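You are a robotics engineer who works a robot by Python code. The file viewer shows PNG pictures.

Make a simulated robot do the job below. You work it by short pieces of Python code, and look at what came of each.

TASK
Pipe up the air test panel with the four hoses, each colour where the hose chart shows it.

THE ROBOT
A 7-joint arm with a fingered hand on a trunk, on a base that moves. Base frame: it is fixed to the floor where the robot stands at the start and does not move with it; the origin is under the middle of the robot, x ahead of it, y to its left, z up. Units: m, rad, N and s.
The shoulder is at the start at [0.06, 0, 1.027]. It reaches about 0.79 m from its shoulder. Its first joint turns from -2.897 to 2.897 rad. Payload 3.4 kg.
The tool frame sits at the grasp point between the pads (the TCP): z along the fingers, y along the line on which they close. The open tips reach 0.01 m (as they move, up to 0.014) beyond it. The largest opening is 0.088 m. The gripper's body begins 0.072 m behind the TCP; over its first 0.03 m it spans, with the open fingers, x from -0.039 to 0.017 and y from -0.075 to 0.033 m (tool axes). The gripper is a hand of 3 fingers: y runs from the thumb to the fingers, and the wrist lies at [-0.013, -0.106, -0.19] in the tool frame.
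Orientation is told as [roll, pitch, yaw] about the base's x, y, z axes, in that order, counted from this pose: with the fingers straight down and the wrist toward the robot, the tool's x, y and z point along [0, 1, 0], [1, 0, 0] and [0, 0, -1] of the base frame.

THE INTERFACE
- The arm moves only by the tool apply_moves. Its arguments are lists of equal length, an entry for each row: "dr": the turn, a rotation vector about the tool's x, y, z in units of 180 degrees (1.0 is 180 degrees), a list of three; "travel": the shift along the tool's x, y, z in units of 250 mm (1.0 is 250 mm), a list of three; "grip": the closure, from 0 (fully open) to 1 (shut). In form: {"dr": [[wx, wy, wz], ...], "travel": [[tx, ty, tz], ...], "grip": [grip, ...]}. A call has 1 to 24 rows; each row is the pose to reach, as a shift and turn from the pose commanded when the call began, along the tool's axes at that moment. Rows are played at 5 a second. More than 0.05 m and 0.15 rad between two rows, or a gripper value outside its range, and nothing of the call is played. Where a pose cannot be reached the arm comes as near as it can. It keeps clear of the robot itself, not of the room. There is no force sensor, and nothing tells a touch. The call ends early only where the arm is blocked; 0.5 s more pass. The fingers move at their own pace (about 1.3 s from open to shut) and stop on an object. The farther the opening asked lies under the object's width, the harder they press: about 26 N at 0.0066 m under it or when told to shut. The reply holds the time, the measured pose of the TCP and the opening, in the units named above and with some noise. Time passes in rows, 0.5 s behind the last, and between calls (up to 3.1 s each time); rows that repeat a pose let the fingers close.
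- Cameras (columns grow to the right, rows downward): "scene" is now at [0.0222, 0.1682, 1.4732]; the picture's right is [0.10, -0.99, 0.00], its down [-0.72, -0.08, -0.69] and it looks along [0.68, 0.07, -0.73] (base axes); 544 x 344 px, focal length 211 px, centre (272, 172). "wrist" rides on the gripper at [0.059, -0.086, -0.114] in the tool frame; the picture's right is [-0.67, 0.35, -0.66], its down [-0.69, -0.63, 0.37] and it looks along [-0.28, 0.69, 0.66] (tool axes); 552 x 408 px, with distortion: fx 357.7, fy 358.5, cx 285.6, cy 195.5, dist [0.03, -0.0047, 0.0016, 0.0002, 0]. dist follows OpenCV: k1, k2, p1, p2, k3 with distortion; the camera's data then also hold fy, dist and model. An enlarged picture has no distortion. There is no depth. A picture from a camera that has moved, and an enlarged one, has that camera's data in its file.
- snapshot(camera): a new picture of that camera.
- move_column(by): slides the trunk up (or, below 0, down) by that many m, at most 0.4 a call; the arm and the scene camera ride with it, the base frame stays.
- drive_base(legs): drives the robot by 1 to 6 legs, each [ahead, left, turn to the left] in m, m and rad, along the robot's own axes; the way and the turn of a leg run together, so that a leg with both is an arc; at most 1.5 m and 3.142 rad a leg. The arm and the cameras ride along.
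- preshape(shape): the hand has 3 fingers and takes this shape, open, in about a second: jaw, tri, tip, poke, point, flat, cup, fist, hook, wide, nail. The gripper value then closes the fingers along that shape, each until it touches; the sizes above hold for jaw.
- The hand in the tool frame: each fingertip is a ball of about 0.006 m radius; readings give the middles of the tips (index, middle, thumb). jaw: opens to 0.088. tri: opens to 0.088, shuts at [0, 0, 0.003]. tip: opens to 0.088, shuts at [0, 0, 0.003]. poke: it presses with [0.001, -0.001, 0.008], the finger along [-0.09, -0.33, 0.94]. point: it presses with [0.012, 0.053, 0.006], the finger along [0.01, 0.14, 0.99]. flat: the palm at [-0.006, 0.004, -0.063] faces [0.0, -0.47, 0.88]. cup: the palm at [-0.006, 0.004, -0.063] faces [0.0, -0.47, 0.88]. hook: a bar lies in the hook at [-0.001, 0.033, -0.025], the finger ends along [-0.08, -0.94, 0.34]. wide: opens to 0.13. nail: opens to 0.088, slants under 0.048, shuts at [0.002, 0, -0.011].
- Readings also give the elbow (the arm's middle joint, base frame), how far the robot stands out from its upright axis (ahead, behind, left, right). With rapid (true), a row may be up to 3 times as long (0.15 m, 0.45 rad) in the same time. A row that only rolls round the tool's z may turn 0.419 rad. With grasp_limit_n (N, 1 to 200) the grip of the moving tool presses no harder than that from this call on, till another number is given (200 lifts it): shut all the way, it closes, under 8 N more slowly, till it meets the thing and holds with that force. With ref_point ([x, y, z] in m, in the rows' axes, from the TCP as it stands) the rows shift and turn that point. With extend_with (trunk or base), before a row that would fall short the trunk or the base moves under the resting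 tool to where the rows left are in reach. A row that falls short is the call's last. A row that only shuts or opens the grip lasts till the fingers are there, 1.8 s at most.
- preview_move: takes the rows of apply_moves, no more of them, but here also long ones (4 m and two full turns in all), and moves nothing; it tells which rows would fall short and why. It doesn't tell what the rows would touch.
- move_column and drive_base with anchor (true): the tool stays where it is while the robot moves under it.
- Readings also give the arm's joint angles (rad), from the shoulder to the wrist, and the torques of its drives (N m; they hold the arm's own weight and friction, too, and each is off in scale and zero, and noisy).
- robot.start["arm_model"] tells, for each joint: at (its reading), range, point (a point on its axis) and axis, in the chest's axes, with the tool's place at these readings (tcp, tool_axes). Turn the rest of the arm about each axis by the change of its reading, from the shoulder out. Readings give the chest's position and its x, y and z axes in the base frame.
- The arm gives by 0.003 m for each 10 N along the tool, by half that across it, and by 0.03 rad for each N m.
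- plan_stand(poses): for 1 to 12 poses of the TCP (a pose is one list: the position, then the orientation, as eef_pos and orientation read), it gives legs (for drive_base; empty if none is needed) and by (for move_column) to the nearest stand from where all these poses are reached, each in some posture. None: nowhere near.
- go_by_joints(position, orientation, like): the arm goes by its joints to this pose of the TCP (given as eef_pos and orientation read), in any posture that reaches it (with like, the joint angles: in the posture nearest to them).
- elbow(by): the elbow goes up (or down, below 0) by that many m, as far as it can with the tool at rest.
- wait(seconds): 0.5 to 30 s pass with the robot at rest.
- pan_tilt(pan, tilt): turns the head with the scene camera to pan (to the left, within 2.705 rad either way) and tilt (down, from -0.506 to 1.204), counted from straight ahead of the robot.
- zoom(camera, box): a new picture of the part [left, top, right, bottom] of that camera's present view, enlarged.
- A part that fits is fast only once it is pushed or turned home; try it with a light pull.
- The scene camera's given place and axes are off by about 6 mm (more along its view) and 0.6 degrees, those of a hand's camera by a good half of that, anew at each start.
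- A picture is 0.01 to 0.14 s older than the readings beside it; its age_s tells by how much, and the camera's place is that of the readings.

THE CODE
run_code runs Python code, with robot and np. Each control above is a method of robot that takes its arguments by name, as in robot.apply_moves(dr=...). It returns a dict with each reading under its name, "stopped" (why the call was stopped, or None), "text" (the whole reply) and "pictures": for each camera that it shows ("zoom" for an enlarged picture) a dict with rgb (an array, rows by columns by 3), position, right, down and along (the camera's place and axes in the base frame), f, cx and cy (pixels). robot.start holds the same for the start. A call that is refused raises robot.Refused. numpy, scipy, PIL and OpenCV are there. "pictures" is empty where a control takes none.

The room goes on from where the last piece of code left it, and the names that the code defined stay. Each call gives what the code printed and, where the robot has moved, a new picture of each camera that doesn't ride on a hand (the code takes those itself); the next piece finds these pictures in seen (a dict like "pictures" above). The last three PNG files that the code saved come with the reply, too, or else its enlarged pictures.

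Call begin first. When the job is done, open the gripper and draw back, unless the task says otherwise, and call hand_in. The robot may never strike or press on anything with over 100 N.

Request:
begin()

```text
The code runs in /workdir/runs/start0.
t: 0.0
eef_pos: [0.1457, 0.3641, 1.1717]
orientation: [-0.002, 0.001, 0.0]
gripper_width: 0.0875
shape: jaw
fingertips: [[0.005, 0.0485, 0.0018], [-0.0095, 0.0502, 0.0031], [-0.0002, -0.0505, 0.0011]]
joint angles: [-1.372, 0.056, 0.269, 1.375, -0.668, 1.724, 1.539]
joint torques: [-0.23, -6.29, 0.11, -4.75, -0.53, -0.11, 0.07]
elbow: [0.0601, 0.0475, 1.2858]
trunk travel left (down, up): [-0.5, 0.09]
robot x, y, heading: [0.0023, -0.0015, -0.003]
stands out: [0.245, 0.245, 0.442, 0.236]
chest position: [-0.0004, 0.0008, 1.0272]
chest axes: [[1.0, 0.0, 0.0009], [0.0, 1.0, -0.0011], [-0.0009, 0.0011, 1.0]]
head pan, tilt: [0.103, 0.815]
at 0 s; pictures: scene
```

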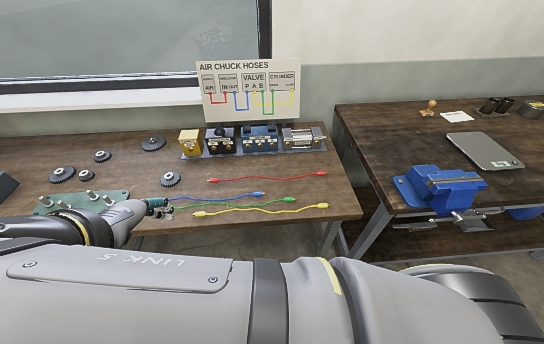

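```python
from PIL import Image
import json
print({k:v for k,v in robot.start.items() if k not in('pictures',)})
def save(p,name,scale=1):
    im=Image.fromarray(np.asarray(p['rgb']).astype(np.uint8))
    if scale!=1: im=im.resize((int(im.width*scale),int(im.height*scale)),Image.LANCZOS)
    im.save(name)
z1=robot.zoom(camera='scene',box=[185,50,315,130])['pictures']['zoom']
z2=robot.zoom(camera='scene',box=[170,110,340,170])['pictures']['zoom']
z3=robot.zoom(camera='scene',box=[155,155,345,230])['pictures']['zoom']
for z in(z1,z2,z3): print(z['rgb'].shape,{k:v for k,v in z.items() if k!='rgb'})
save(z1,'a.png');save(z2,'b.png');save(z3,'c.png')
```

```text
{'stopped': None, 'text': 't: 0.0\neef_pos: [0.1457, 0.3641, 1.1717]\norientation: [-0.002, 0.001, 0.0]\ngripper_width: 0.0875\nshape: jaw\nfingertips: [[0.005, 0.0485, 0.0018], [-0.0095, 0.0502, 0.0031], [-0.0002, -0.0505, 0.0011]]\njoint angles: [-1.372, 0.056, 0.269, 1.375, -0.668, 1.724, 1.539]\njoint torques: [-0.23, -6.29, 0.11, -4.75, -0.53, -0.11, 0.07]\nelbow: [0.0601, 0.0475, 1.2858]\ntrunk travel left (down, up): [-0.5, 0.09]\nrobot x, y, heading: [0.0023, -0.0015, -0.003]\nstands out: [0.245, 0.245, 0.442, 0.236]\nchest position: [-0.0004, 0.0008, 1.0272]\nchest axes: [[1.0, 0.0, 0.0009], [0.0, 1.0, -0.0011], [-0.0009, 0.0011, 1.0]]\nhead pan, tilt: [0.103, 0.815]', 't': 0.0, 'eef_pos': [0.1457, 0.3641, 1.1717], 'orientation': [-0.002, 0.001, 0.0], 'gripper_width': 0.0875, 'shape': 'jaw', 'fingertips': [[0.005, 0.0485, 0.0018], [-0.0095, 0.0502, 0.0031], [-0.0002, -0.0505, 0.0011]], 'joint angles': [-1.372, 0.056, 0.269, 1.375, -0.668, 1.724, 1.539], 'joint torques': [-0.23, -6.29, 0.11, -4.75, -0.53, -0.11, 0.07], 'elbow': [0.0601, 0.0475, 1.2858], 'trunk travel left (down, up)': [-0.5, 0.09], 'robot x,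 y, heading': [0.0023, -0.0015, -0.003], 'stands out': [0.245, 0.245, 0.442, 0.236], 'chest position': [-0.0004, 0.0008, 1.0272], 'chest axes': [[1.0, 0.0, 0.0009], [0.0, 1.0, -0.0011], [-0.0009, 0.0011, 1.0]], 'head pan, tilt': [0.103, 0.815], 'arm_model': {'at': [-1.372, 0.05603, 0.26878, 1.37567, -0.66794, 1.72386, 1.53921], 'range': [[-2.86234, 2.86234], [-1.46608, 2.05949], [-2.56563, 2.56563], [0.03491, 2.56563], [-2.86234, 2.86234], [-2.00713, 2.00713], [-3.00197, 3.00197]], 'point': [[0.0608, -0.0009, -0.1532], [0.0609, -0.0011, 0.0003], [0.0619, 0.0031, 0.0783], [0.0616, 0.0471, 0.2585], [0.0559, 0.1404, 0.3065], [0.0418, 0.3491, 0.3364], [0.0839, 0.3491, 0.2804]], 'axis': [[-0.0009, 0.0011, -1.0], [-0.9803, 0.1974, 0.0011], [0.012, 0.0539, 0.9985], [-0.9975, -0.0695, 0.0157], [-0.0666, 0.9877, 0.1417], [-0.7988, 0.0323, -0.6007], [0.6011, 0.0009, -0.7992]], 'slides': [False, False, False, False, False, False, False], 'tcp': [0.1475, 0.3619, 0.1465], 'tool_axes': [[0.0, 1.0, 0.0011], [1.0, 0.0, -0.0009], [-0.0009, 0.0011, -1.0]]}}
(344, 544, 3) {'position': array([0.0222, 0.1682, 1.4732]), 'right': array([ 0.1032, -0.9947,  0.0011]), 'down': array([-0.7229, -0.0758, -0.6868]), 'along': array([ 0.6832,  0.0701, -0.7269]), 'f': 884.1, 'cx': 364.1, 'cy': 515.1, 'age_s': 0.119}
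(344, 544, 3) {'position': array([0.0222, 0.1682, 1.4732]), 'right': array([ 0.1032, -0.9947,  0.0011]), 'down': array([-0.7229, -0.0758, -0.6868]), 'along': array([ 0.6832,  0.0701, -0.7269]), 'f': 676.1, 'cx': 326.4, 'cy': 274.4, 'age_s': 0.119}
(344, 544, 3) {'position': array([0.0222, 0.1682, 1.4732]), 'right': array([ 0.1032, -0.9947,  0.0011]), 'down': array([-0.7229, -0.0758, -0.6868]), 'along': array([ 0.6832,  0.0701, -0.7269]), 'f': 604.9, 'cx': 335.0, 'cy': 113.3, 'age_s': 0.119}
at 0 s; pictures: a.png, b.png, c.png
```

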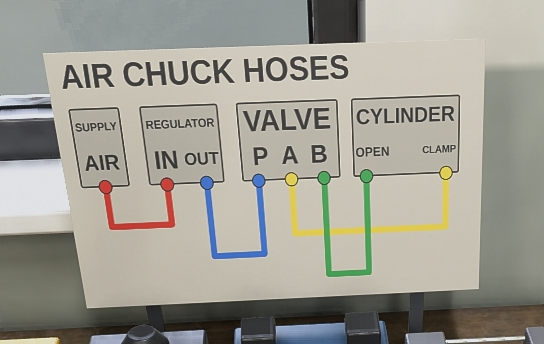

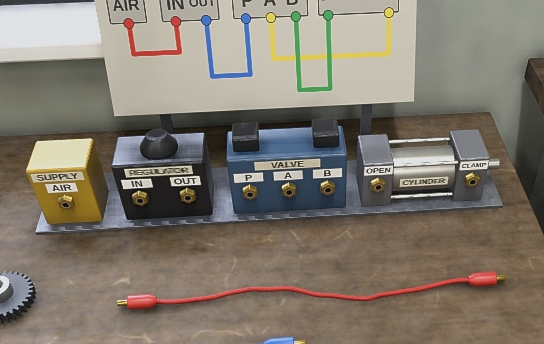

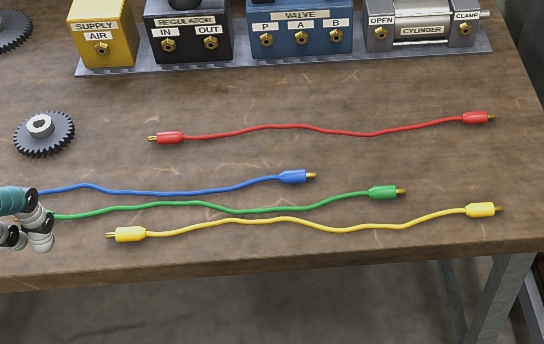

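```python
z1=robot.zoom(camera='scene',box=[175,120,255,165])['pictures']['zoom']
z2=robot.zoom(camera='scene',box=[245,115,330,165])['pictures']['zoom']
w=robot.snapshot(camera='wrist')['pictures']['wrist']
print({k:v for k,v in w.items() if k!='rgb'})
save(z1,'a.png',2);save(z2,'b.png',2);save(w,'c.png',1.5)
```

```text
{'position': array([0.0584, 0.424 , 1.2852]), 'right': array([ 0.3464, -0.6698,  0.6568]), 'down': array([-0.6288, -0.6854, -0.3673]), 'along': array([ 0.6962, -0.2857, -0.6585]), 'f': 357.7, 'cx': 285.6, 'cy': 195.5, 'fy': 358.5, 'dist': array([ 0.03  , -0.0047,  0.0016,  0.0002,  0.    ]), 'model': 'radial', 'age_s': 0.089}
at 0 s; pictures: a.png, b.png, c.png
```

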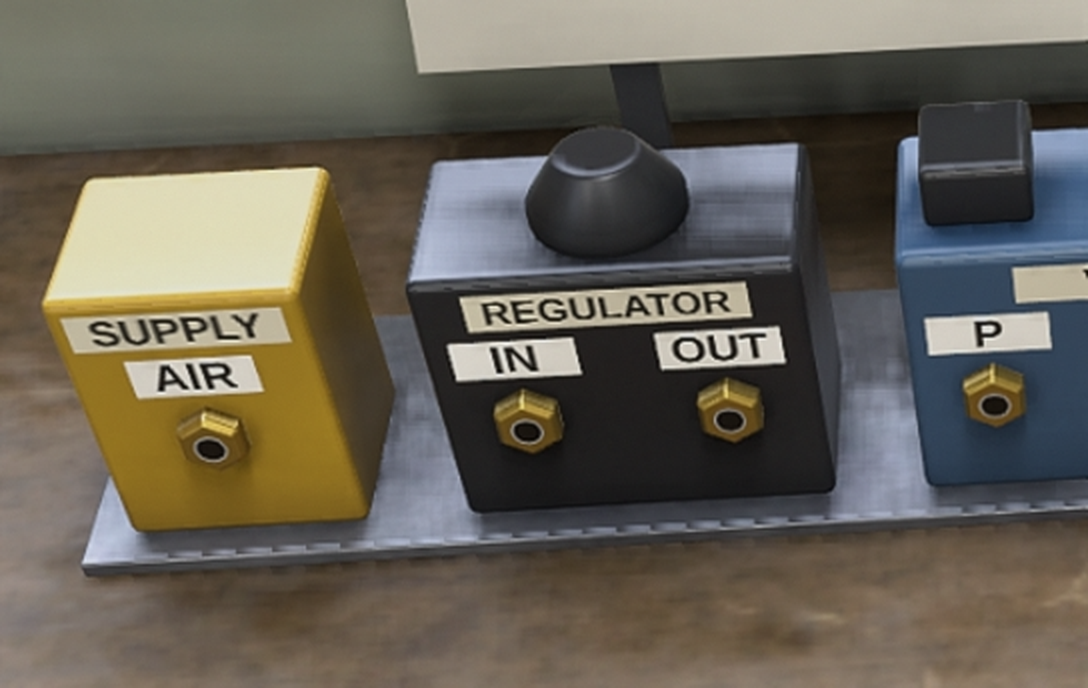

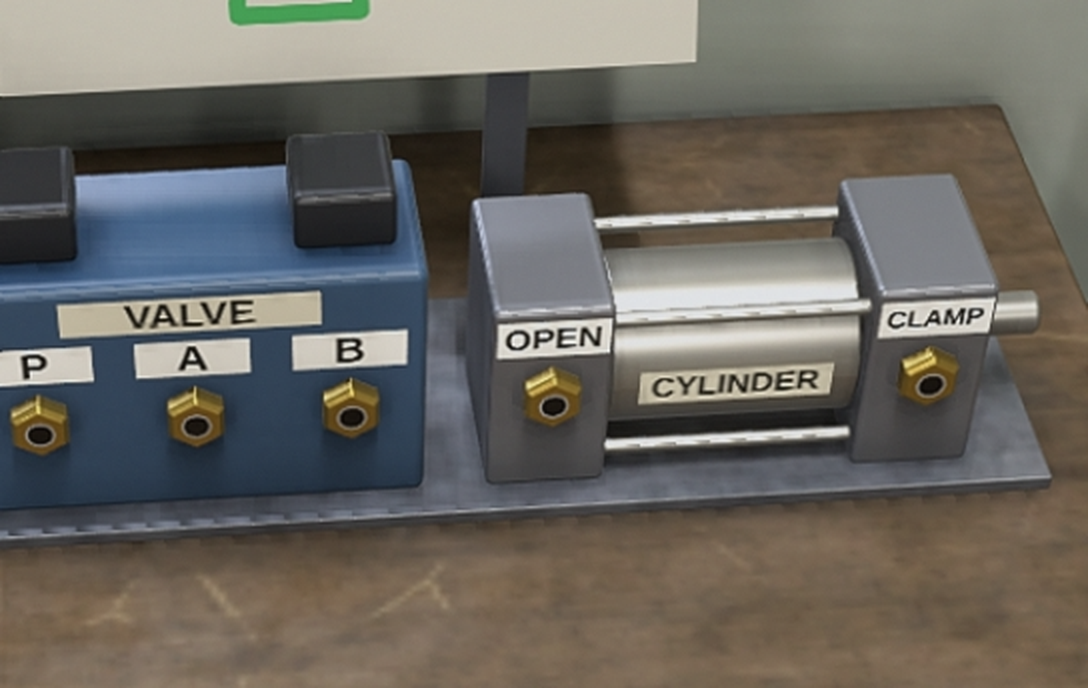

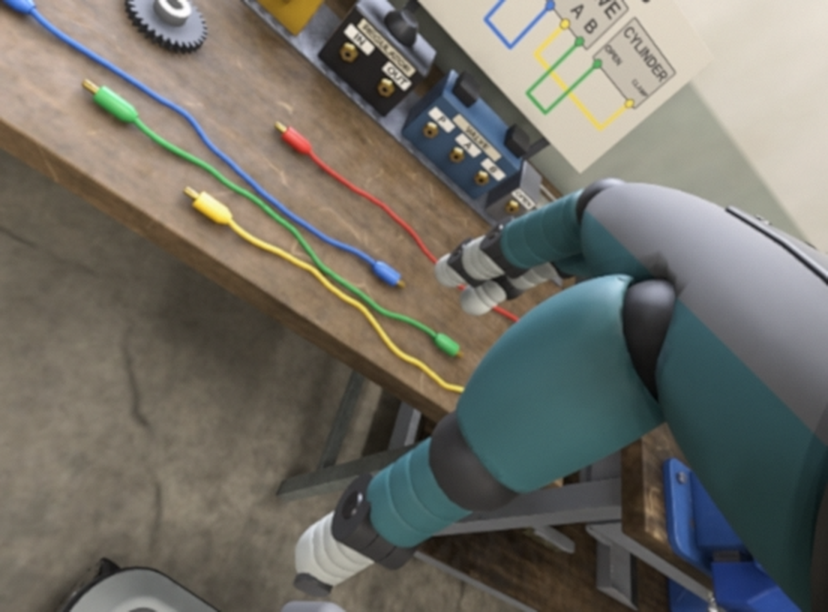

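```python
import cv2
from scipy.spatial.transform import Rotation as Rot
np.set_printoptions(precision=4,suppress=True,linewidth=150)
def camR(p):
    R=np.stack([p['right'],p['down'],p['along']],1).astype(float)
    U,S,Vt=np.linalg.svd(R); return U@Vt
def camK(p):
    return np.array([[p['f'],0,p['cx']],[0,p.get('fy',p['f']),p['cy']],[0,0,1.]])
def ray(p,u,v):
    d=p.get('dist',None)
    if d is not None:
        x=cv2.undistortPoints(np.array([[[u,v]]],float),camK(p),np.array(d,float))[0,0]
    else:
        x=np.array([(u-p['cx'])/p['f'],(v-p['cy'])/p.get('fy',p['f'])])
    r=camR(p)@np.array([x[0],x[1],1.]); return np.array(p['position'],float),r/np.linalg.norm(r)
def proj(p,X):
    X=np.atleast_2d(np.array(X,float))
    c=(X-np.array(p['position']))@camR(p)
    d=np.array(p.get('dist',np.zeros(5)),float)
    uv,_=cv2.projectPoints(c,np.zeros(3),np.zeros(3),camK(p),d)
    return uv[:,0].squeeze()
def tri(rays):
    A=np.zeros((3,3));b=np.zeros(3)
    for o,d in rays:
        M=np.eye(3)-np.outer(d,d);A+=M;b+=M@o
    X=np.linalg.solve(A,b)
    return X,[float(np.linalg.norm((np.eye(3)-np.outer(d,d))@(X-o))) for o,d in rays]
def onz(p,u,v,z):
    o,d=ray(p,u,v); return o+d*(z-o[2])/d[2]
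s0=robot.start['pictures']['scene']
w0=w;zA=z1;zB=z2
pairs={'IN':(zA,(527,431),(348,54)),'OUT':(zA,(730,420),(386,90)),'P':(zA,(995,405),(430,131)),'A':(zB,(196,427),(456,156)),'B':(zB,(351,417),(481,180)),'OPEN':(zB,(552,406),(512,208))}
for k,(z,a,b) in pairs.items():
    print(k,*tri([ray(z,a[0]/2,a[1]/2),ray(w0,b[0]/1.5,b[1]/1.5)]))
for k,a,b in [('redL',(169,137),(296,140)),('blueR',(293,176),(387,273)),('greenR',(383,192),(447,345)),('yelL',(130,234),(211,208))]:
    print(k,*tri([ray(z3,*a),ray(w0,b[0]/1.5,b[1]/1.5)]))
```

```text
IN [0.7257 0.5075 0.8522] [0.0037403878636311427, 0.003740387863631433]
OUT [0.7377 0.4413 0.8527] [0.003661744313218965, 0.0036617443132186986]
P [0.7628 0.357  0.8468] [0.004598296820618984, 0.004598296820618834]
A [0.7745 0.3022 0.8453] [0.004848837422190387, 0.004848837422190366]
B [0.7863 0.2466 0.8445] [0.004354172425067404, 0.004354172425067394]
OPEN [0.8017 0.1745 0.8442] [0.005168084267723395, 0.005168084267723419]
redL [0.5793 0.4711 0.8083] [0.0040466441082007585, 0.004046644108200773]
blueR [0.5292 0.2799 0.807 ] [0.004514141320724971, 0.004514141320725025]
greenR [0.5184 0.1543 0.8025] [0.0045398737161721275, 0.004539873716172024]
yelL [0.4155 0.4733 0.807 ] [0.004559871796052201, 0.004559871796052167]
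at 0 s; pictures: none, as the robot has not moved
```

```python
for uv in [(0,280),(200,262),(400,246),(544,236)]:
    print(onz(z3,*uv,0.797))
for uv in [(362,211),(322,122),(0,143),(190,230),(172,180),(153,144),(82,205)]:
    print(uv,onz(s0,*uv,0.797))
AM=robot.start['arm_model']
q0=np.array(AM['at']);JP=np.array(AM['point']);JA=np.array(AM['axis']);JA/=np.linalg.norm(JA,axis=1)[:,None];JR=np.array(AM['range'])
T0p=np.array(AM['tcp']);T0R=np.array(AM['tool_axes']).T
def fk(q,full=False):
    R=np.eye(3);t=np.zeros(3);pts=[];axs=[]
    for i in range(7):
        pts.append(R@JP[i]+t);axs.append(R@JA[i])
        Ri=Rot.from_rotvec(JA[i]*(q[i]-q0[i])).as_matrix()
        t=R@(JP[i]-Ri@JP[i])+t;R=R@Ri
    if full: return R@T0p+t,R@T0R,np.array(pts),np.array(axs)
    return R@T0p+t,R@T0R
print(fk(q0),fk(np.zeros(7),True))
for i in range(4):
    r=robot.wait(seconds=0.5);print(r['eef_pos'],r['orientation'],r['robot x, y, heading'],r['chest position'],r['joint angles'])
z=robot.zoom(camera='scene',box=[200,170,235,192])['pictures']['zoom'];save(z,'a.png')
z=robot.zoom(camera='scene',box=[185,203,220,225])['pictures']['zoom'];save(z,'b.png')
print(z['f'])
```

```text
[0.337  0.6108 0.797 ]
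[0.3863 0.3746 0.797 ]
[0.4351 0.127  0.797 ]
[ 0.4691 -0.0575  0.797 ]
(362, 211) [ 0.4928 -0.1231  0.797 ]
(322, 122) [ 1.0755 -0.0084  0.797 ]
(0, 143) [0.7149 1.6196 0.797 ]
(190, 230) [0.3506 0.4896 0.797 ]
(172, 180) [0.567 0.651 0.797]
(153, 144) [0.788  0.8485 0.797 ]
(82, 205) [0.4088 0.9396 0.797 ]
(array([0.1475, 0.3619, 0.1465]), array([[ 0.    ,  1.    , -0.0009],
       [ 1.    ,  0.    ,  0.0011],
       [ 0.0011, -0.0009, -1.    ]])) (array([0.0914, 0.0108, 0.7866]), array([[ 0.0001, -0.7981,  0.6025],
       [ 1.    , -0.0006, -0.0009],
       [ 0.0011,  0.6025,  0.7981]]), array([[ 0.0608, -0.0009, -0.1532],
       [ 0.0609, -0.001 ,  0.0003],
       [ 0.061 , -0.0012,  0.0784],
       [ 0.0955, -0.0013,  0.2607],
       [ 0.0613, -0.0015,  0.36  ],
       [ 0.0615, -0.0016,  0.5713],
       [ 0.0616, -0.0017,  0.6414]]), array([[-0.0009,  0.0011, -1.    ],
       [-0.0001,  1.    ,  0.0011],
       [ 0.001 , -0.0011,  1.    ],
       [ 0.    ,  1.    ,  0.0011],
       [ 0.001 , -0.0011,  1.    ],
       [ 0.    ,  1.    ,  0.0011],
       [ 0.0009, -0.0011,  1.    ]]))
[0.1457, 0.3645, 1.172] [-0.002, -0.001, 0.0] [0.0023, -0.0015, -0.003] [-0.0004, 0.0008, 1.0272] [-1.372, 0.059, 0.269, 1.372, -0.67, 1.726, 1.538]
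[0.1458, 0.3645, 1.172] [-0.002, -0.001, 0.0] [0.0023, -0.0015, -0.003] [-0.0004, 0.0008, 1.0272] [-1.372, 0.059, 0.269, 1.372, -0.67, 1.726, 1.538]
[0.1458, 0.3645, 1.172] [-0.002, -0.001, 0.0] [0.0023, -0.0015, -0.003] [-0.0004, 0.0008, 1.0272] [-1.372, 0.059, 0.269, 1.372, -0.67, 1.726, 1.538]
[0.1458, 0.3645, 1.172] [-0.002, -0.001, 0.0] [0.0023, -0.0015, -0.003] [-0.0004, 0.0008, 1.0272] [-1.372, 0.059, 0.269, 1.372, -0.67, 1.726, 1.538]
3283.9
at 2 s; pictures: scene, a.png, b.png
```

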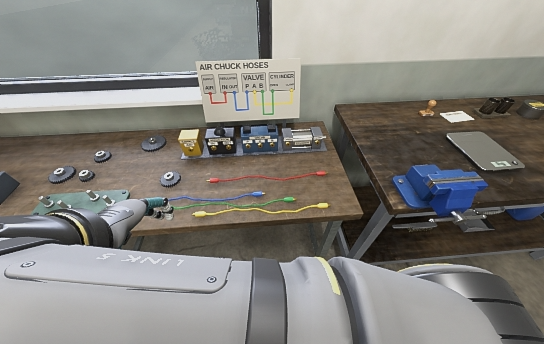

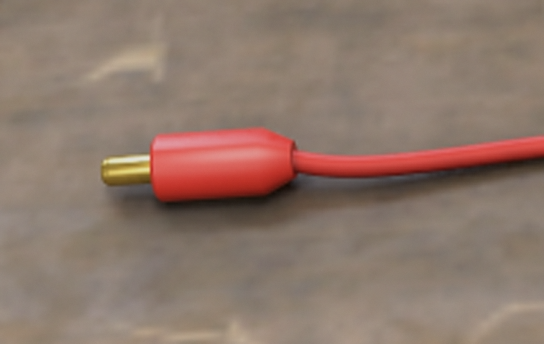

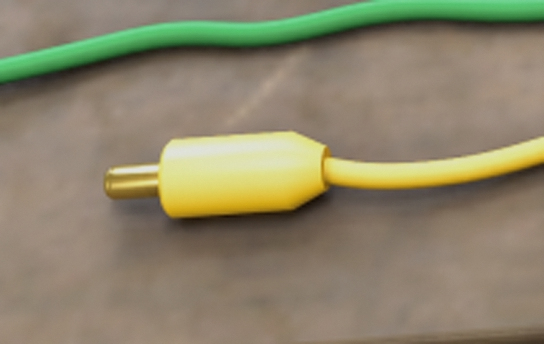

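```python
import time;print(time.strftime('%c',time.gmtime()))
r=robot.pan_tilt(pan=1.2,tilt=1.0);save(r['pictures']['scene'],'a.png',1.5)
r=robot.pan_tilt(pan=2.2,tilt=1.1);save(r['pictures']['scene'],'b.png',1.5)
r=robot.pan_tilt(pan=0.3,tilt=1.0)
print(r['text'])
```

```text
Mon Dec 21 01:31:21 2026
Traceback (most recent call last):
  File "code5", line 3, in <module>
    r=robot.pan_tilt(pan=1.2,tilt=1.0);save(r['pictures']['scene'],'a.png',1.5)
                                            ~~~~~~~~~~~~~^^^^^^^^^
KeyError: 'scene'
at 4 s; pictures: scene
```

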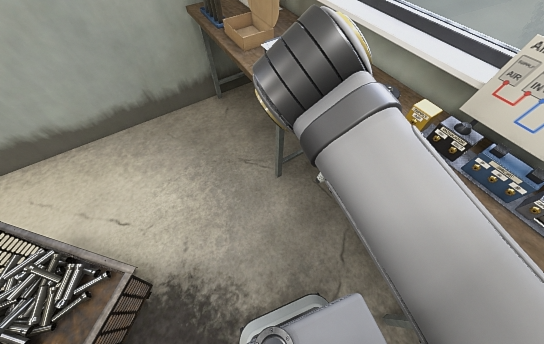

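```python
from scipy.optimize import least_squares
R0=np.array([[0,1,0],[1,0,0],[0,0,-1.]]).T
def o2R(o): return Rot.from_euler('xyz',o).as_matrix()@R0
def R2o(R): return Rot.from_matrix(R@R0.T).as_euler('xyz')
TH=0.2
U=np.array([np.cos(TH),np.sin(TH),0]);V=np.array([-np.sin(TH),np.cos(TH),0]);Z=np.array([0,0,1.])
def W(u,v,z): return u*U+v*V+z*Z
def toW(X): X=np.array(X);return np.stack([X@U,X@V,X@Z],-1)
def gripR(stem,tilt=0.0,roll=0.0):
    # stem: direction the plug's stem points (tool -x); tilt: wrist leans toward the hose
    s=np.array(stem,float);s/=np.linalg.norm(s)
    x=-s;y=np.cross(-Z,x);y/=np.linalg.norm(y);z=np.cross(x,y)
    R=np.stack([x,y,z],1)
    return R@Rot.from_rotvec([roll,0,0]).as_matrix()@Rot.from_rotvec([0,-tilt,0]).as_matrix()
print(gripR(U,0.25))
def ik(p,R,qi,w=1e-3,qref=None):
    qref=qi if qref is None else qref
    def f(q):
        P,Q=fk(q)
        return np.r_[(P-p)*5,Rot.from_matrix(Q@R.T).as_rotvec(),w*(q-qref)]
    s=least_squares(f,np.clip(qi,JR[:,0]+.02,JR[:,1]-.02),bounds=(JR[:,0]+.01,JR[:,1]-.01))
    return s.x,np.linalg.norm(s.fun[:6])
def sols(pw,Rw,base_uv,chz=1.027,n=30,head=TH):
    Rb=Rot.from_euler('z',head).as_matrix();c=W(*base_uv,chz)
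    p=Rb.T@(pw-c);R=Rb.T@Rw;out=[]
    rng=np.random.default_rng(0)
    for i in range(n):
        q,e=ik(p,R,rng.uniform(JR[:,0],JR[:,1]),w=1e-4)
        if e<1e-3:
            m=np.minimum(q-JR[:,0],JR[:,1]-q).min();el=fk(q,True)[2][3]
            out.append((m,q,toW(Rb@el+c)))
    out.sort(key=lambda a:-a[0]);return out
for name,pw,Rw in [('pickL',W(0.66,0.346,0.81),gripR(V,0.22)),('plugAIR',W(0.79,0.46,0.85),gripR(U,0.22))]:
  for b in [(0.18,0.3),(0.18,0.2)]:
    print(name,b)
    for m,q,el in sols(pw,Rw,b)[:6]: print(round(m,2),q.round(2),el.round(2))
```

```text
[[-0.9496 -0.1987  0.2425]
 [-0.1925  0.9801  0.0492]
 [-0.2474  0.     -0.9689]]
pickL (0.18, 0.3)
0.22 [-0.36  1.13 -0.62  1.08 -2.49 -1.78 -0.32] [0.48 0.37 1.11]
0.22 [ 0.48  1.33  1.08  1.08 -0.65  1.78 -2.77] [0.48 0.21 1.07]
0.21 [ 0.49  1.35  1.12  1.08 -0.7   1.8  -2.75] [0.48 0.21 1.07]
0.21 [ 0.49  1.36  1.13  1.08 -0.7   1.8  -2.75] [0.48 0.21 1.07]
0.2 [ 0.5   1.37  1.16  1.08 -0.73  1.81 -2.73] [0.48 0.2  1.06]
0.15 [-2.67 -1.32 -2.08  1.08 -0.64  1.78 -2.77] [0.48 0.21 1.08]
pickL (0.18, 0.2)
0.3 [ 0.18  1.29  0.91  0.96 -0.44  1.71 -2.7 ] [0.5  0.18 1.08]
0.26 [ 0.23  1.36  1.07  0.96 -0.58  1.75 -2.63] [0.5  0.17 1.07]
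0.23 [ 0.26  1.41  1.17  0.96 -0.67  1.77 -2.6 ] [0.5  0.16 1.06]
0.23 [ 0.26  1.41  1.17  0.96 -0.68  1.77 -2.59] [0.5  0.16 1.06]
0.22 [ 0.27  1.43  1.21  0.96 -0.72  1.79 -2.58] [0.5  0.16 1.05]
0.18 [ 0.07  1.19  0.61  0.96 -0.18  1.67 -2.82] [0.49 0.2  1.1 ]
plugAIR (0.18, 0.3)
1.07 [-0.01  0.95  0.16  1.1   0.63  0.92 -1.9 ] [0.47 0.31 1.15]
1.06 [ 0.15  1.    0.46  1.1   0.33  0.87 -1.76] [0.48 0.28 1.14]
1.06 [ 0.15  1.    0.47  1.1   0.32  0.87 -1.76] [0.48 0.28 1.14]
1.04 [-0.1   0.95  0.01  1.1   0.78  0.96 -1.96] [0.47 0.32 1.15]
1.03 [-0.12  0.95 -0.03  1.1   0.81  0.97 -1.97] [0.47 0.33 1.15]
1.01 [ 0.25  1.05  0.66  1.1   0.09  0.85 -1.65] [0.48 0.26 1.13]
plugAIR (0.18, 0.2)
0.88 [-0.37  1.06 -0.16  0.92  0.89  0.95 -1.79] [0.47 0.28 1.13]
0.88 [-0.34  1.05 -0.11  0.92  0.83  0.94 -1.77] [0.47 0.28 1.13]
0.88 [-0.3   1.05 -0.02  0.92  0.75  0.91 -1.75] [0.47 0.27 1.13]
0.88 [-0.28  1.05  0.02  0.92  0.71  0.9  -1.73] [0.47 0.27 1.13]
0.88 [-0.1   1.08  0.4   0.92  0.31  0.84 -1.58] [0.48 0.24 1.12]
0.88 [-0.09  1.09  0.42  0.92  0.28  0.84 -1.57] [0.48 0.24 1.12]
at 4 s; pictures: none, as the robot has not moved
```

```python
S={}
def upd(r):
    S.update({k:v for k,v in r.items() if k!='pictures'})
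    if r.get('stopped'): print('STOPPED',r['stopped'])
    return r
def pose(): return np.array(S['eef_pos'],float),o2R(S['orientation'])
def status():
    p,R=pose();b=S['robot x, y, heading']
    print('t',S['t'],'tcpW',toW(p),'ori',S['orientation'],'w',S['gripper_width'],'q',S['joint angles'],'baseW',toW([b[0],b[1],0])[:2],b[2])
upd(robot.pan_tilt(pan=0.0,tilt=0.95))
r=upd(robot.drive_base(legs=[[0,0,TH],[0.165,0.22,0]]))
print(r['text'])
status()
```

```text
t: 8.6
eef_pos: [0.1874, 0.6348, 1.1717]
orientation: [-0.004, -0.002, 0.202]
gripper_width: 0.0876
shape: jaw
fingertips: [[0.005, 0.0485, 0.0018], [-0.0095, 0.0502, 0.0031], [-0.0002, -0.0505, 0.0011]]
joint angles: [-1.372, 0.058, 0.269, 1.375, -0.668, 1.724, 1.539]
joint torques: [-0.33, -6.3, 0.13, -4.83, -0.46, -0.1, 0.04]
elbow: [0.1681, 0.3078, 1.2851]
trunk travel left (down, up): [-0.5, 0.09]
robot x, y, heading: [0.1196, 0.2476, 0.201]
stands out: [0.262, 0.275, 0.442, 0.273]
chest position: [0.1162, 0.2481, 1.0264]
chest axes: [[0.9796, 0.2008, 0.0008], [-0.2008, 0.9796, -0.0012], [-0.001, 0.001, 1.0]]
head pan, tilt: [0.002, 0.951]
t 8.6 tcpW [0.3098 0.5849 1.1717] ori [-0.004, -0.002, 0.202] w 0.0876 q [-1.372, 0.058, 0.269, 1.375, -0.668, 1.724, 1.539] baseW [0.1664 0.2189] 0.201
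at 9 s; pictures: scene
```

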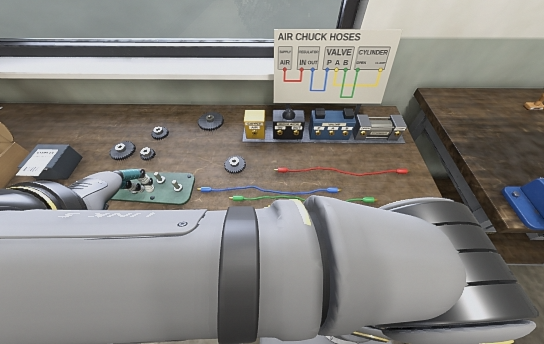

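```python
sc1=seen['scene']
def chest():
    return np.array(S['chest position'],float),np.array(S['chest axes'],float).T
def ikw(p,R,qref):
    c,Rc=chest();return ik(Rc.T@(p-c),Rc.T@R,np.array(qref,float))
def gj(p,R,like):
    q,e=ikw(p,R,like);print('ik',q.round(2),round(e,4))
    r=upd(robot.go_by_joints(position=[float(a) for a in p],orientation=[float(a) for a in R2o(R)],like=[float(a) for a in q]));status();return r
r=gj(W(0.62,0.25,1.03),gripR(U,0.25),[0.3,0.7,0.6,1.5,0.2,0.87,-1.7])
w1=robot.snapshot(camera='wrist')['pictures']['wrist'];save(w1,'a.png',1.5)
```

```text
ik [ 0.63  0.12  0.45  1.78  0.67  1.23 -2.06] 0.0
t 12.2 tcpW [0.6205 0.2498 1.029 ] ori [-0.25, 0.004, 1.766] w 0.0876 q [0.541, 0.119, 0.358, 1.775, 0.677, 1.234, -2.063] baseW [0.1663 0.2188] 0.201
at 12 s; pictures: scene, a.png
```

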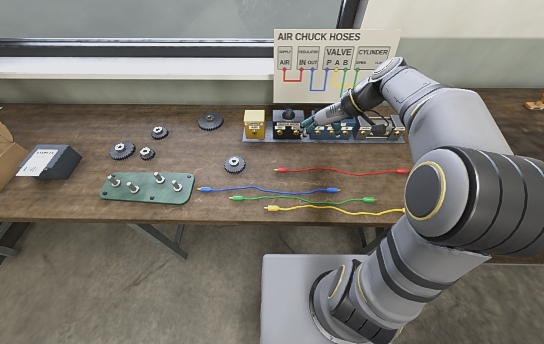

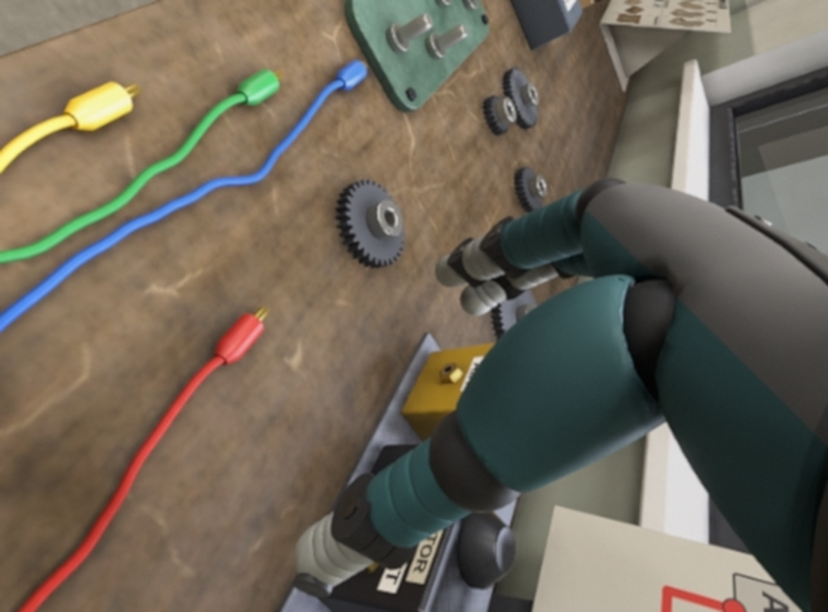

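```python
CMD={'p':W(0.62,0.25,1.03),'R':gripR(U,0.25),'g':0.0}
def rows(path,p0,R0_):
    dr=[];tr=[];g=[]
    for p,R,gg in path:
        dr.append([float(a) for a in Rot.from_matrix(R0_.T@R).as_rotvec()/np.pi]);tr.append([float(a) for a in R0_.T@(p-p0)/0.25]);g.append(float(gg))
    return dict(dr=dr,travel=tr,grip=g)
def play(path,**kw):
    r=None
    for i in range(0,len(path),24):
        seg=path[i:i+24]
        r=upd(robot.apply_moves(**rows(seg,CMD['p'],CMD['R']),**kw))
        if r.get('stopped'):
            print(r['text']);CMD['p'],CMD['R']=pose();CMD['g']=seg[-1][2];return r
        CMD['p'],CMD['R'],CMD['g']=seg[-1]
    return r
def seg(p0,Ra,p1,Rb,g0,g1,step=0.03,rstep=0.12,nmin=1):
    rv=Rot.from_matrix(Ra.T@Rb).as_rotvec()
    n=int(max(nmin,np.ceil(np.linalg.norm(p1-p0)/step),np.ceil(np.linalg.norm(rv)/rstep)))
    return [(p0+(p1-p0)*k/n,Ra@Rot.from_rotvec(rv*k/n).as_matrix(),g0+(g1-g0)*k/n) for k in range(1,n+1)]
def mv(p=None,R=None,g=None,step=0.03,rstep=0.12,hold=0,quiet=False,**kw):
    p=CMD['p'] if p is None else np.array(p,float);R=CMD['R'] if R is None else R;g=CMD['g'] if g is None else g
    path=seg(CMD['p'],CMD['R'],p,R,g,g,step,rstep);path+=[path[-1]]*hold
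    r=play(path,**kw)
    if not quiet:
        status();P,Q=pose();print('  err',toW(P-CMD['p'])*1000,Rot.from_matrix(Q@CMD['R'].T).as_rotvec())
    return r
def snap(c='wrist'): return robot.snapshot(camera=c)['pictures'][c]
def zm(c,uv,half):
    Wd,H=(544,344) if c=='scene' else (552,408)
    hv=half*H/Wd
    u=min(max(uv[0],half),Wd-half);v=min(max(uv[1],hv),H-hv)
    return robot.zoom(camera=c,box=[float(u-half),float(v-hv),float(u+half),float(v+hv)])['pictures']['zoom']
r=mv(g=0.8,hold=3)
print(r['text'],r['pictures'].keys())
w2=snap();P,Q=pose()
im=w2['rgb'].copy()
for x in np.arange(-0.04,0.021,0.01):
    u,v=proj(w2,P+Q@np.array([x,0,0.002-0.25*x]));cv2.circle(im,(int(u),int(v)),2,(255,0,0),-1)
save({'rgb':im},'a.png',2)
```

```text
t 14.3 tcpW [0.6201 0.2503 1.0287] ori [-0.25, 0.006, 1.766] w 0.0156 q [0.539, 0.119, 0.358, 1.777, 0.677, 1.232, -2.061] baseW [0.1663 0.2188] 0.201
  err [ 0.0868  0.297  -1.3   ] [-0.0059 -0.0012 -0.0048]
t: 14.3
eef_pos: [0.558, 0.3685, 1.0287]
orientation: [-0.25, 0.006, 1.766]
gripper_width: 0.0156
shape: jaw
fingertips: [[0.0047, 0.015, 0.0041], [-0.0087, 0.0155, 0.0033], [-0.0003, -0.0157, 0.0039]]
joint angles: [0.539, 0.119, 0.358, 1.777, 0.677, 1.232, -2.061]
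joint torques: [-0.16, -6.31, 0.6, -4.9, 0.4, 0.04, 0.04]
elbow: [0.2393, 0.25, 1.2836]
joints allow a turn about the tool's z of: [1.745, -2.094]
trunk travel left (down, up): [-0.5, 0.09]
robot x, y, heading: [0.1195, 0.2475, 0.201]
stands out: [0.481, 0.275, 0.266, 0.273]
chest position: [0.1168, 0.2485, 1.0268]
chest axes: [[0.9796, 0.201, 0.0004], [-0.201, 0.9796, -0.0004], [-0.0004, 0.0004, 1.0]]
head pan, tilt: [0.002, 0.951] dict_keys([])
at 14 s; pictures: scene, a.png
```

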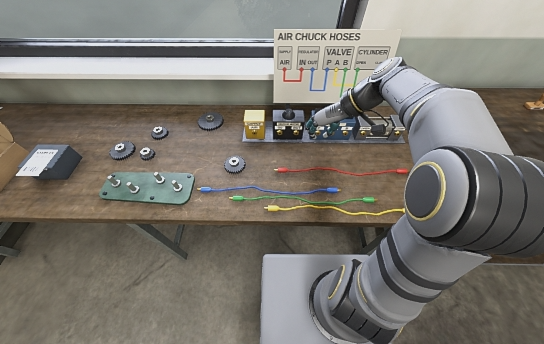

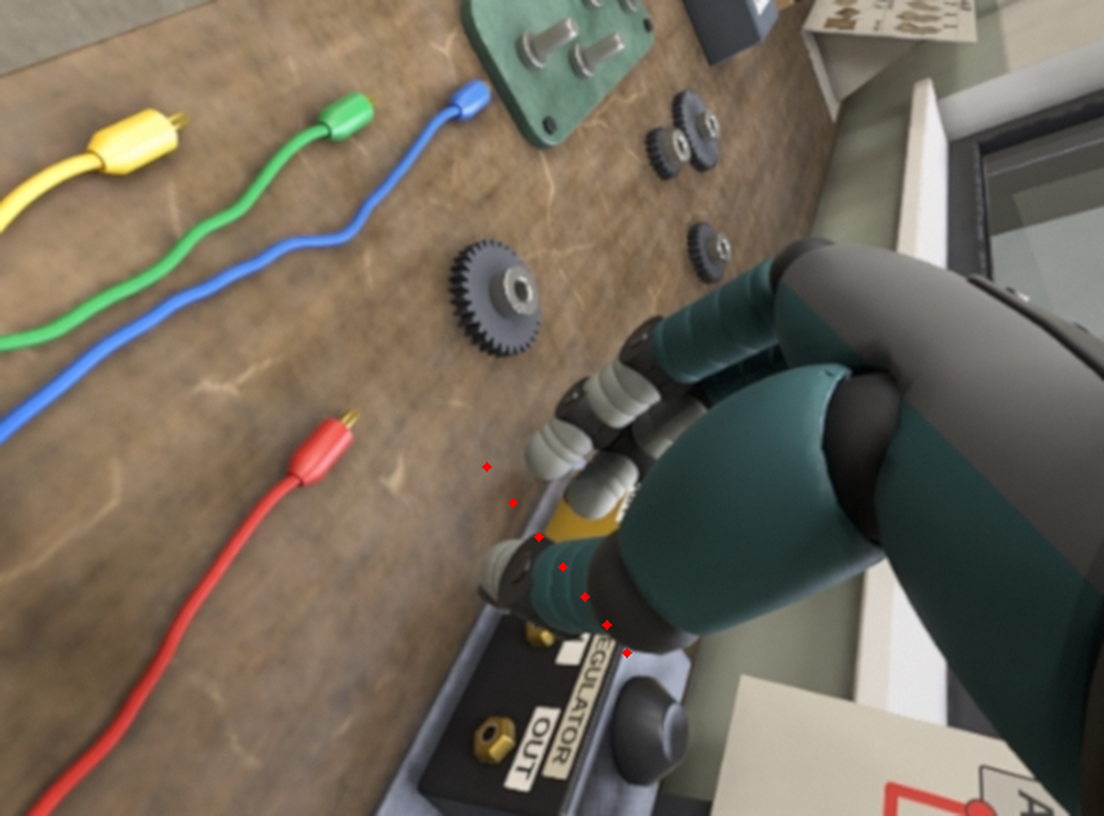

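```python
for k,a,b in [('chartTL',(195.5,62.5),(274,29)),('chartTR',(301,59),(401,29)),('chartBL',(205.5,123.5),(274,103)),('supplyTFL',(178.3,138.7),(243.5,122.5))]:
    X,e=tri([ray(s0,*a),ray(sc1,*b)]);print(k,toW(X),e)
z=zm('scene',(275,125),45);save(z,'a.png',2);zS=z
z=zm('wrist',(247,370),30);save(z,'b.png');print({k:v for k,v in z.items() if k!='rgb'},z['rgb'].shape)
for k,(zz,a) in {'AIR':(zA,(209,449)),'IN':(zA,(527,431)),'OUT':(zA,(730,420)),'P':(zA,(995,405)),'A':(zB,(196,427)),'B':(zB,(351,417)),'OPEN':(zB,(552,406)),'CLAMP':(zB,(930,385))}.items():
    print(k,toW(onz(zz,a[0]/2,a[1]/2,0.85)))
```

```text
chartTL [0.9719 0.3757 1.1649] [0.002923945887359275, 0.002923945887359283]
chartTR [ 0.9825 -0.0508  1.1615] [0.0034301717241887603, 0.0034301717241886145]
chartBL [0.8769 0.3743 0.9448] [0.0030008566554090886, 0.003000856655409482]
supplyTFL [0.8105 0.4896 0.9123] [0.003827034310686037, 0.00382703431068583]
{'position': array([0.4891, 0.2689, 1.1262]), 'right': array([0.4101, 0.4413, 0.7982]), 'down': array([ 0.8627, -0.4714, -0.1828]), 'along': array([ 0.2956,  0.7636, -0.5741]), 'f': 3313.6, 'cx': 630.9, 'cy': -1391.9, 'age_s': 0.088} (411, 552, 3)
AIR [0.8102 0.4551 0.85  ]
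IN [0.8094 0.3514 0.85  ]
OUT [0.8087 0.2844 0.85  ]
P [0.8081 0.1962 0.85  ]
A [0.8063 0.1407 0.85  ]
B [0.8066 0.085  0.85  ]
OPEN [0.8059 0.0122 0.85  ]
CLAMP [ 0.8046 -0.1266  0.85  ]
at 14 s; pictures: a.png, b.png
```

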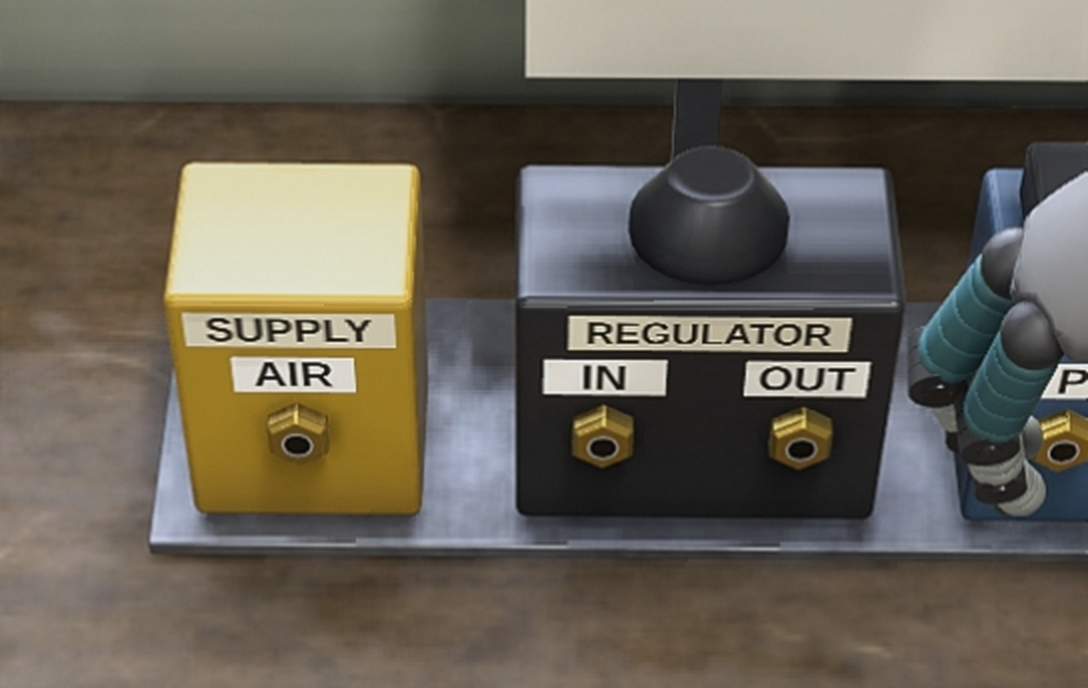

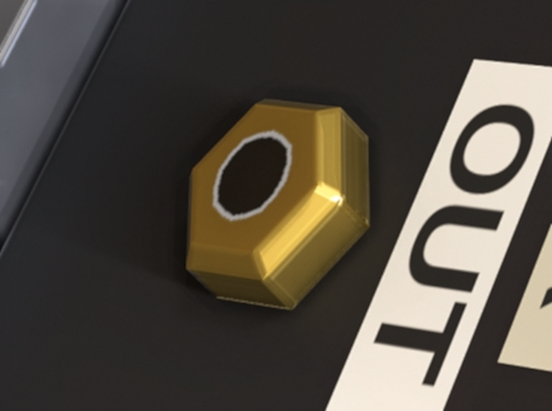

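```python
PORT={k:W(0.809,v,0.85) for k,v in dict(AIR=.4551,IN=.3514,OUT=.2844,P=.1962,A=.1407,B=.085,OPEN=.0122,CLAMP=-.1266).items()}
def findhole(z,X,rad=0.0046,maxoff=0.012):
    rgb=z['rgb'];g=rgb.astype(np.float32).max(2);g=cv2.GaussianBlur(g,(0,0),1.0)
    ring=np.array([X+rad*(np.cos(t)*V+np.sin(t)*Z) for t in np.linspace(0,2*np.pi,24,endpoint=False)])
    pr=proj(z,ring);c=proj(z,X);area=cv2.contourArea(pr.astype(np.float32))
    ppm=z['f']/np.linalg.norm(X-z['position'])
    best=None
    for th in (45,55,65,80):
        m=(g<th).astype(np.uint8)
        n,lab,st,ce=cv2.connectedComponentsWithStats(m,connectivity=4)
        for i in range(1,n):
            if not(0.6*area<st[i,4]<1.4*area):continue
            if np.linalg.norm(ce[i]-c)>maxoff*ppm:continue
            cs,_=cv2.findContours((lab==i).astype(np.uint8),cv2.RETR_EXTERNAL,cv2.CHAIN_APPROX_NONE)
            if len(cs[0])<12: continue
            e=cv2.fitEllipse(cs[0]);ea=np.pi*e[1][0]*e[1][1]/4;ca=cv2.contourArea(cs[0])
            e0=cv2.fitEllipse(pr.astype(np.float32))
            sc=abs(ca/ea-1)+0.3*abs(e[1][0]/e[1][1]-e0[1][0]/e0[1][1])
            if sc<0.06 and(best is None or sc<best[0]):best=(sc,np.array(e[0]),e,th)
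    if best is None:return None
    # refine on the light ring (blue channel peak along radii)
    from scipy.ndimage import map_coordinates
    b=cv2.GaussianBlur(rgb[:,:,2].astype(np.float32),(0,0),0.8);c0=best[1];pts=[]
    for q in pr:
        d=q-c;ts=np.linspace(0.75,1.45,57);xy=c0+ts[:,None]*d
        pv=map_coordinates(b,[xy[:,1],xy[:,0]],order=1,mode='nearest');wv=np.clip(pv-0.6*pv.max()-0.4*pv.min(),0,None)
        pts.append(c0+d*(wv@ts)/(wv.sum()+1e-9))
    e=cv2.fitEllipse(np.array(pts,np.float32))
    return np.array(e[0])+0.5,e   # +0.5: pixel centre convention
def seeports(cam,base,names=None,tiles=None):
    out={}
    for k in (names or PORT):
        X=PORT[k];c=(X-base['position'])@camR(base)
        if c[2]<0.05:continue
        uv=proj(base,X);H,Wd=base['rgb'].shape[:2]
        if not(8<uv[0]<Wd-8 and 8<uv[1]<H-8) or abs(c[0]/c[2])>1.4 or abs(c[1]/c[2])>1.0:continue
        half=max(14 if cam=='scene' else 22,0.03*base['f']/c[2])
        z=zm(cam,uv,half);h=findhole(z,X)
        if tiles is not None:
            im=z['rgb'].copy()
            if h is not None: cv2.ellipse(im,h[1],(255,0,255),2)
            cv2.putText(im,k,(5,40),0,1.4,(0,255,255),3);tiles.append(cv2.resize(im,(184,136)))
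        if h is not None: out[k]=(z,h[0])
    return out
def sheet(tiles,name,nc=6):
    if not tiles:return
    t=list(tiles)+[np.zeros_like(tiles[0])]*(-len(tiles)%nc)
    Image.fromarray(np.vstack([np.hstack(t[i:i+nc]) for i in range(0,len(t),nc)])).save(name)
OBS=[]
def record(cams=('wrist','scene'),tiles=None):
    for cam in cams:
        b=snap(cam);o=seeports(cam,b,tiles=tiles)
        for k,(z,uv) in o.items():
            OBS.append(dict(cam=cam,k=k,x=np.array([(uv[0]-z['cx'])/z['f'],(uv[1]-z['cy'])/z['f']]),pos=np.array(z['position']),R=camR(z),view=len(VIEWS)))
        print(cam,list(o))
    VIEWS.append(dict(S))
VIEWS=[]
tiles=[];record(tiles=tiles);sheet(tiles,'a.png')
```

```text
wrist []
scene ['AIR', 'IN', 'OUT', 'P', 'B', 'OPEN', 'CLAMP']
at 14 s; pictures: a.png
```

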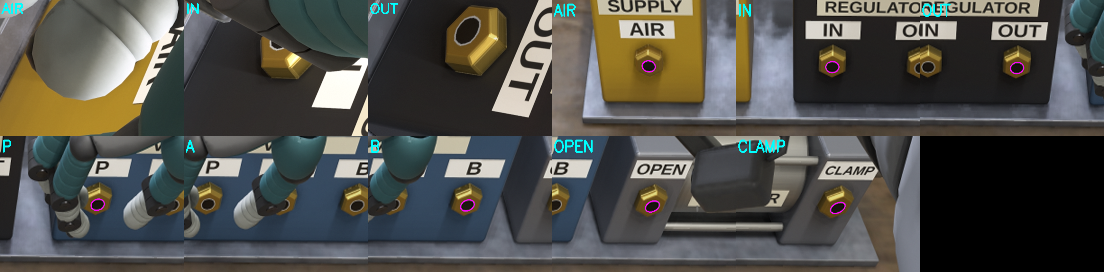

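```python
b=snap();z=zm('wrist',proj(b,PORT['OUT']),40);print(proj(z,PORT['OUT']),z['f'],z['rgb'].shape)
save(z,'a.png')
print(findhole(z,PORT['OUT'],maxoff=0.025))
o=[o for o in OBS if o['k']=='OUT'][0]
d=o['R']@np.r_[o['x'],1];d/=np.linalg.norm(d)
bb=robot.zoom(camera='wrist',box=[217,370-22.17,277,370+22.17])['pictures']['zoom']
X,e=tri([(o['pos'],d),ray(bb,253,175)]);print(toW(X),e)
```

```text
[276.0157 212.2344] 2488.6 (411, 552, 3)
(array([292.5298, 128.3838]), ((292.02978515625, 127.88378143310547), (44.14756774902344, 71.33895111083984), 36.62542724609375))
[0.7835 0.2845 0.8735] [0.0010824380775794778, 0.0010824380775797742]
at 14 s; pictures: a.png
```

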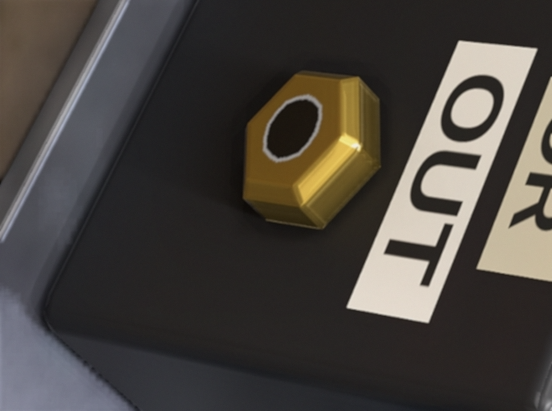

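```python
findhole.__defaults__=(0.0046,0.022)
def dirW(a): return np.cos(a)*U+np.sin(a)*V
poses=[(W(0.62,0.25,1.03),gripR(U,0.25)),
(W(0.68,0.22,0.95),gripR(U,0.6)),
(W(0.70,0.33,0.93),gripR(U,0.3)),
(W(0.70,0.42,0.92),gripR(U,0.25)),
(W(0.68,0.36,0.94),gripR(dirW(-0.7),0.5,-0.3)),
(W(0.64,0.30,0.92),gripR(dirW(-1.57),0.0)),
(W(0.66,0.16,0.92),gripR(dirW(-1.3),0.1)),
(W(0.68,0.10,0.95),gripR(dirW(-0.6),0.5,-0.3)),
(W(0.70,0.08,0.92),gripR(U,0.3)),
(W(0.69,0.16,0.93),gripR(dirW(0.4),0.5))]
q=np.array(S['joint angles'])
for p,R in poses:
    q,e=ikw(p,R,q);print(q.round(2),round(e,4),'wristW',toW(p+R@np.array([-0.013,-0.106,-0.19])),'cam',toW(p+R@np.array([0.059,-0.086,-0.114])))
```

```text
[ 0.54  0.12  0.36  1.78  0.68  1.23 -2.07] 0.0 wristW [0.5856 0.144  1.2173] cam [0.5346 0.164  1.1259]
[ 0.63  0.29  0.38  1.93  0.97  0.86 -2.69] 0.0 wristW [0.5834 0.114  1.1142] cam [0.5669 0.134  1.0108]
[ 0.24  0.48  0.3   1.65  0.68  0.86 -2.06] 0.0 wristW [0.6563 0.224  1.1154] cam [0.6099 0.244  1.0215]
[ 0.02  0.56  0.3   1.55  0.62  0.78 -1.83] 0.0 wristW [0.6656 0.314  1.1073] cam [0.6146 0.334  1.0159]
[-1.16  0.24 -0.95  2.26  2.47  0.43 -2.99] 0.0 wristW [0.5209 0.2948 1.0739] cam [0.532  0.3495 0.9831]
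[-0.82  0.11 -0.62  2.18  2.85 -0.25 -2.66] 0.0 wristW [0.534  0.2869 1.11  ] cam [0.554  0.3589 1.034 ]
[ 1.43  0.57  1.37  2.08  2.26 -0.41 -2.99] 0.0 wristW [0.5562 0.1375 1.1103] cam [0.5584 0.2045 1.0275]
[ 1.4   0.46  0.93  2.    1.12  0.62 -2.57] 0.0 wristW [0.5282 0.0192 1.0839] cam [0.5338 0.0748 0.9931]
[ 0.85  0.79  0.53  1.26  0.35  1.24 -2.24] 0.0 wristW [ 0.6563 -0.026   1.1054] cam [ 0.6099 -0.006   1.0115]
[ 0.89  0.74  0.69  1.43  0.36  1.25 -2.59] 0.0 wristW [0.6579 0.0313 1.103 ] cam [0.6255 0.0393 1.0018]
at 14 s; pictures: none, as the robot has not moved
```

```python
OBS=[];VIEWS=[];tiles=[]
for p,R in poses[:4]:
    mv(p,R,hold=2);upd(robot.wait(seconds=0.5));record(tiles=tiles)
sheet(tiles,'a.png',8)
```

```text
t 15.0 tcpW [0.6202 0.2503 1.0287] ori [-0.25, 0.006, 1.766] w 0.0156 q [0.539, 0.119, 0.358, 1.777, 0.677, 1.232, -2.061] baseW [0.1663 0.2188] 0.201
  err [ 0.1848  0.2772 -1.3   ] [-0.0059 -0.0012 -0.0048]
wrist ['OUT']
scene ['AIR', 'IN', 'OUT', 'P', 'B', 'OPEN', 'CLAMP']
t 16.9 tcpW [0.6804 0.2201 0.9494] ori [-0.603, 0.007, 1.773] w 0.0156 q [0.693, 0.298, 0.454, 1.927, 0.944, 0.84, -2.679] baseW [0.1663 0.2188] 0.201
  err [ 0.3926  0.1145 -0.6   ] [-0.0063 -0.0043  0.0022]
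wrist ['AIR', 'OUT', 'P']
scene ['AIR', 'IN', 'OUT']
t 18.9 tcpW [0.6992 0.3295 0.9272] ori [-0.304, 0.002, 1.773] w 0.0156 q [0.321, 0.496, 0.414, 1.649, 0.621, 0.836, -2.033] baseW [0.1663 0.2188] 0.201
  err [-0.8092 -0.5405 -2.8   ] [-0.0012 -0.0043  0.0022]
wrist ['IN']
scene ['AIR', 'B', 'OPEN']
t 21.3 tcpW [0.7002 0.4185 0.9193] ori [-0.248, -0.004, 1.774] w 0.0156 q [0.106, 0.581, 0.412, 1.546, 0.543, 0.761, -1.796] baseW [0.1663 0.2188] 0.201
  err [ 0.2072 -1.4669 -0.7   ] [0.0035 0.0028 0.0032]
wrist ['AIR']
scene ['IN', 'OUT', 'P', 'A']
at 22 s; pictures: scene, a.png
```

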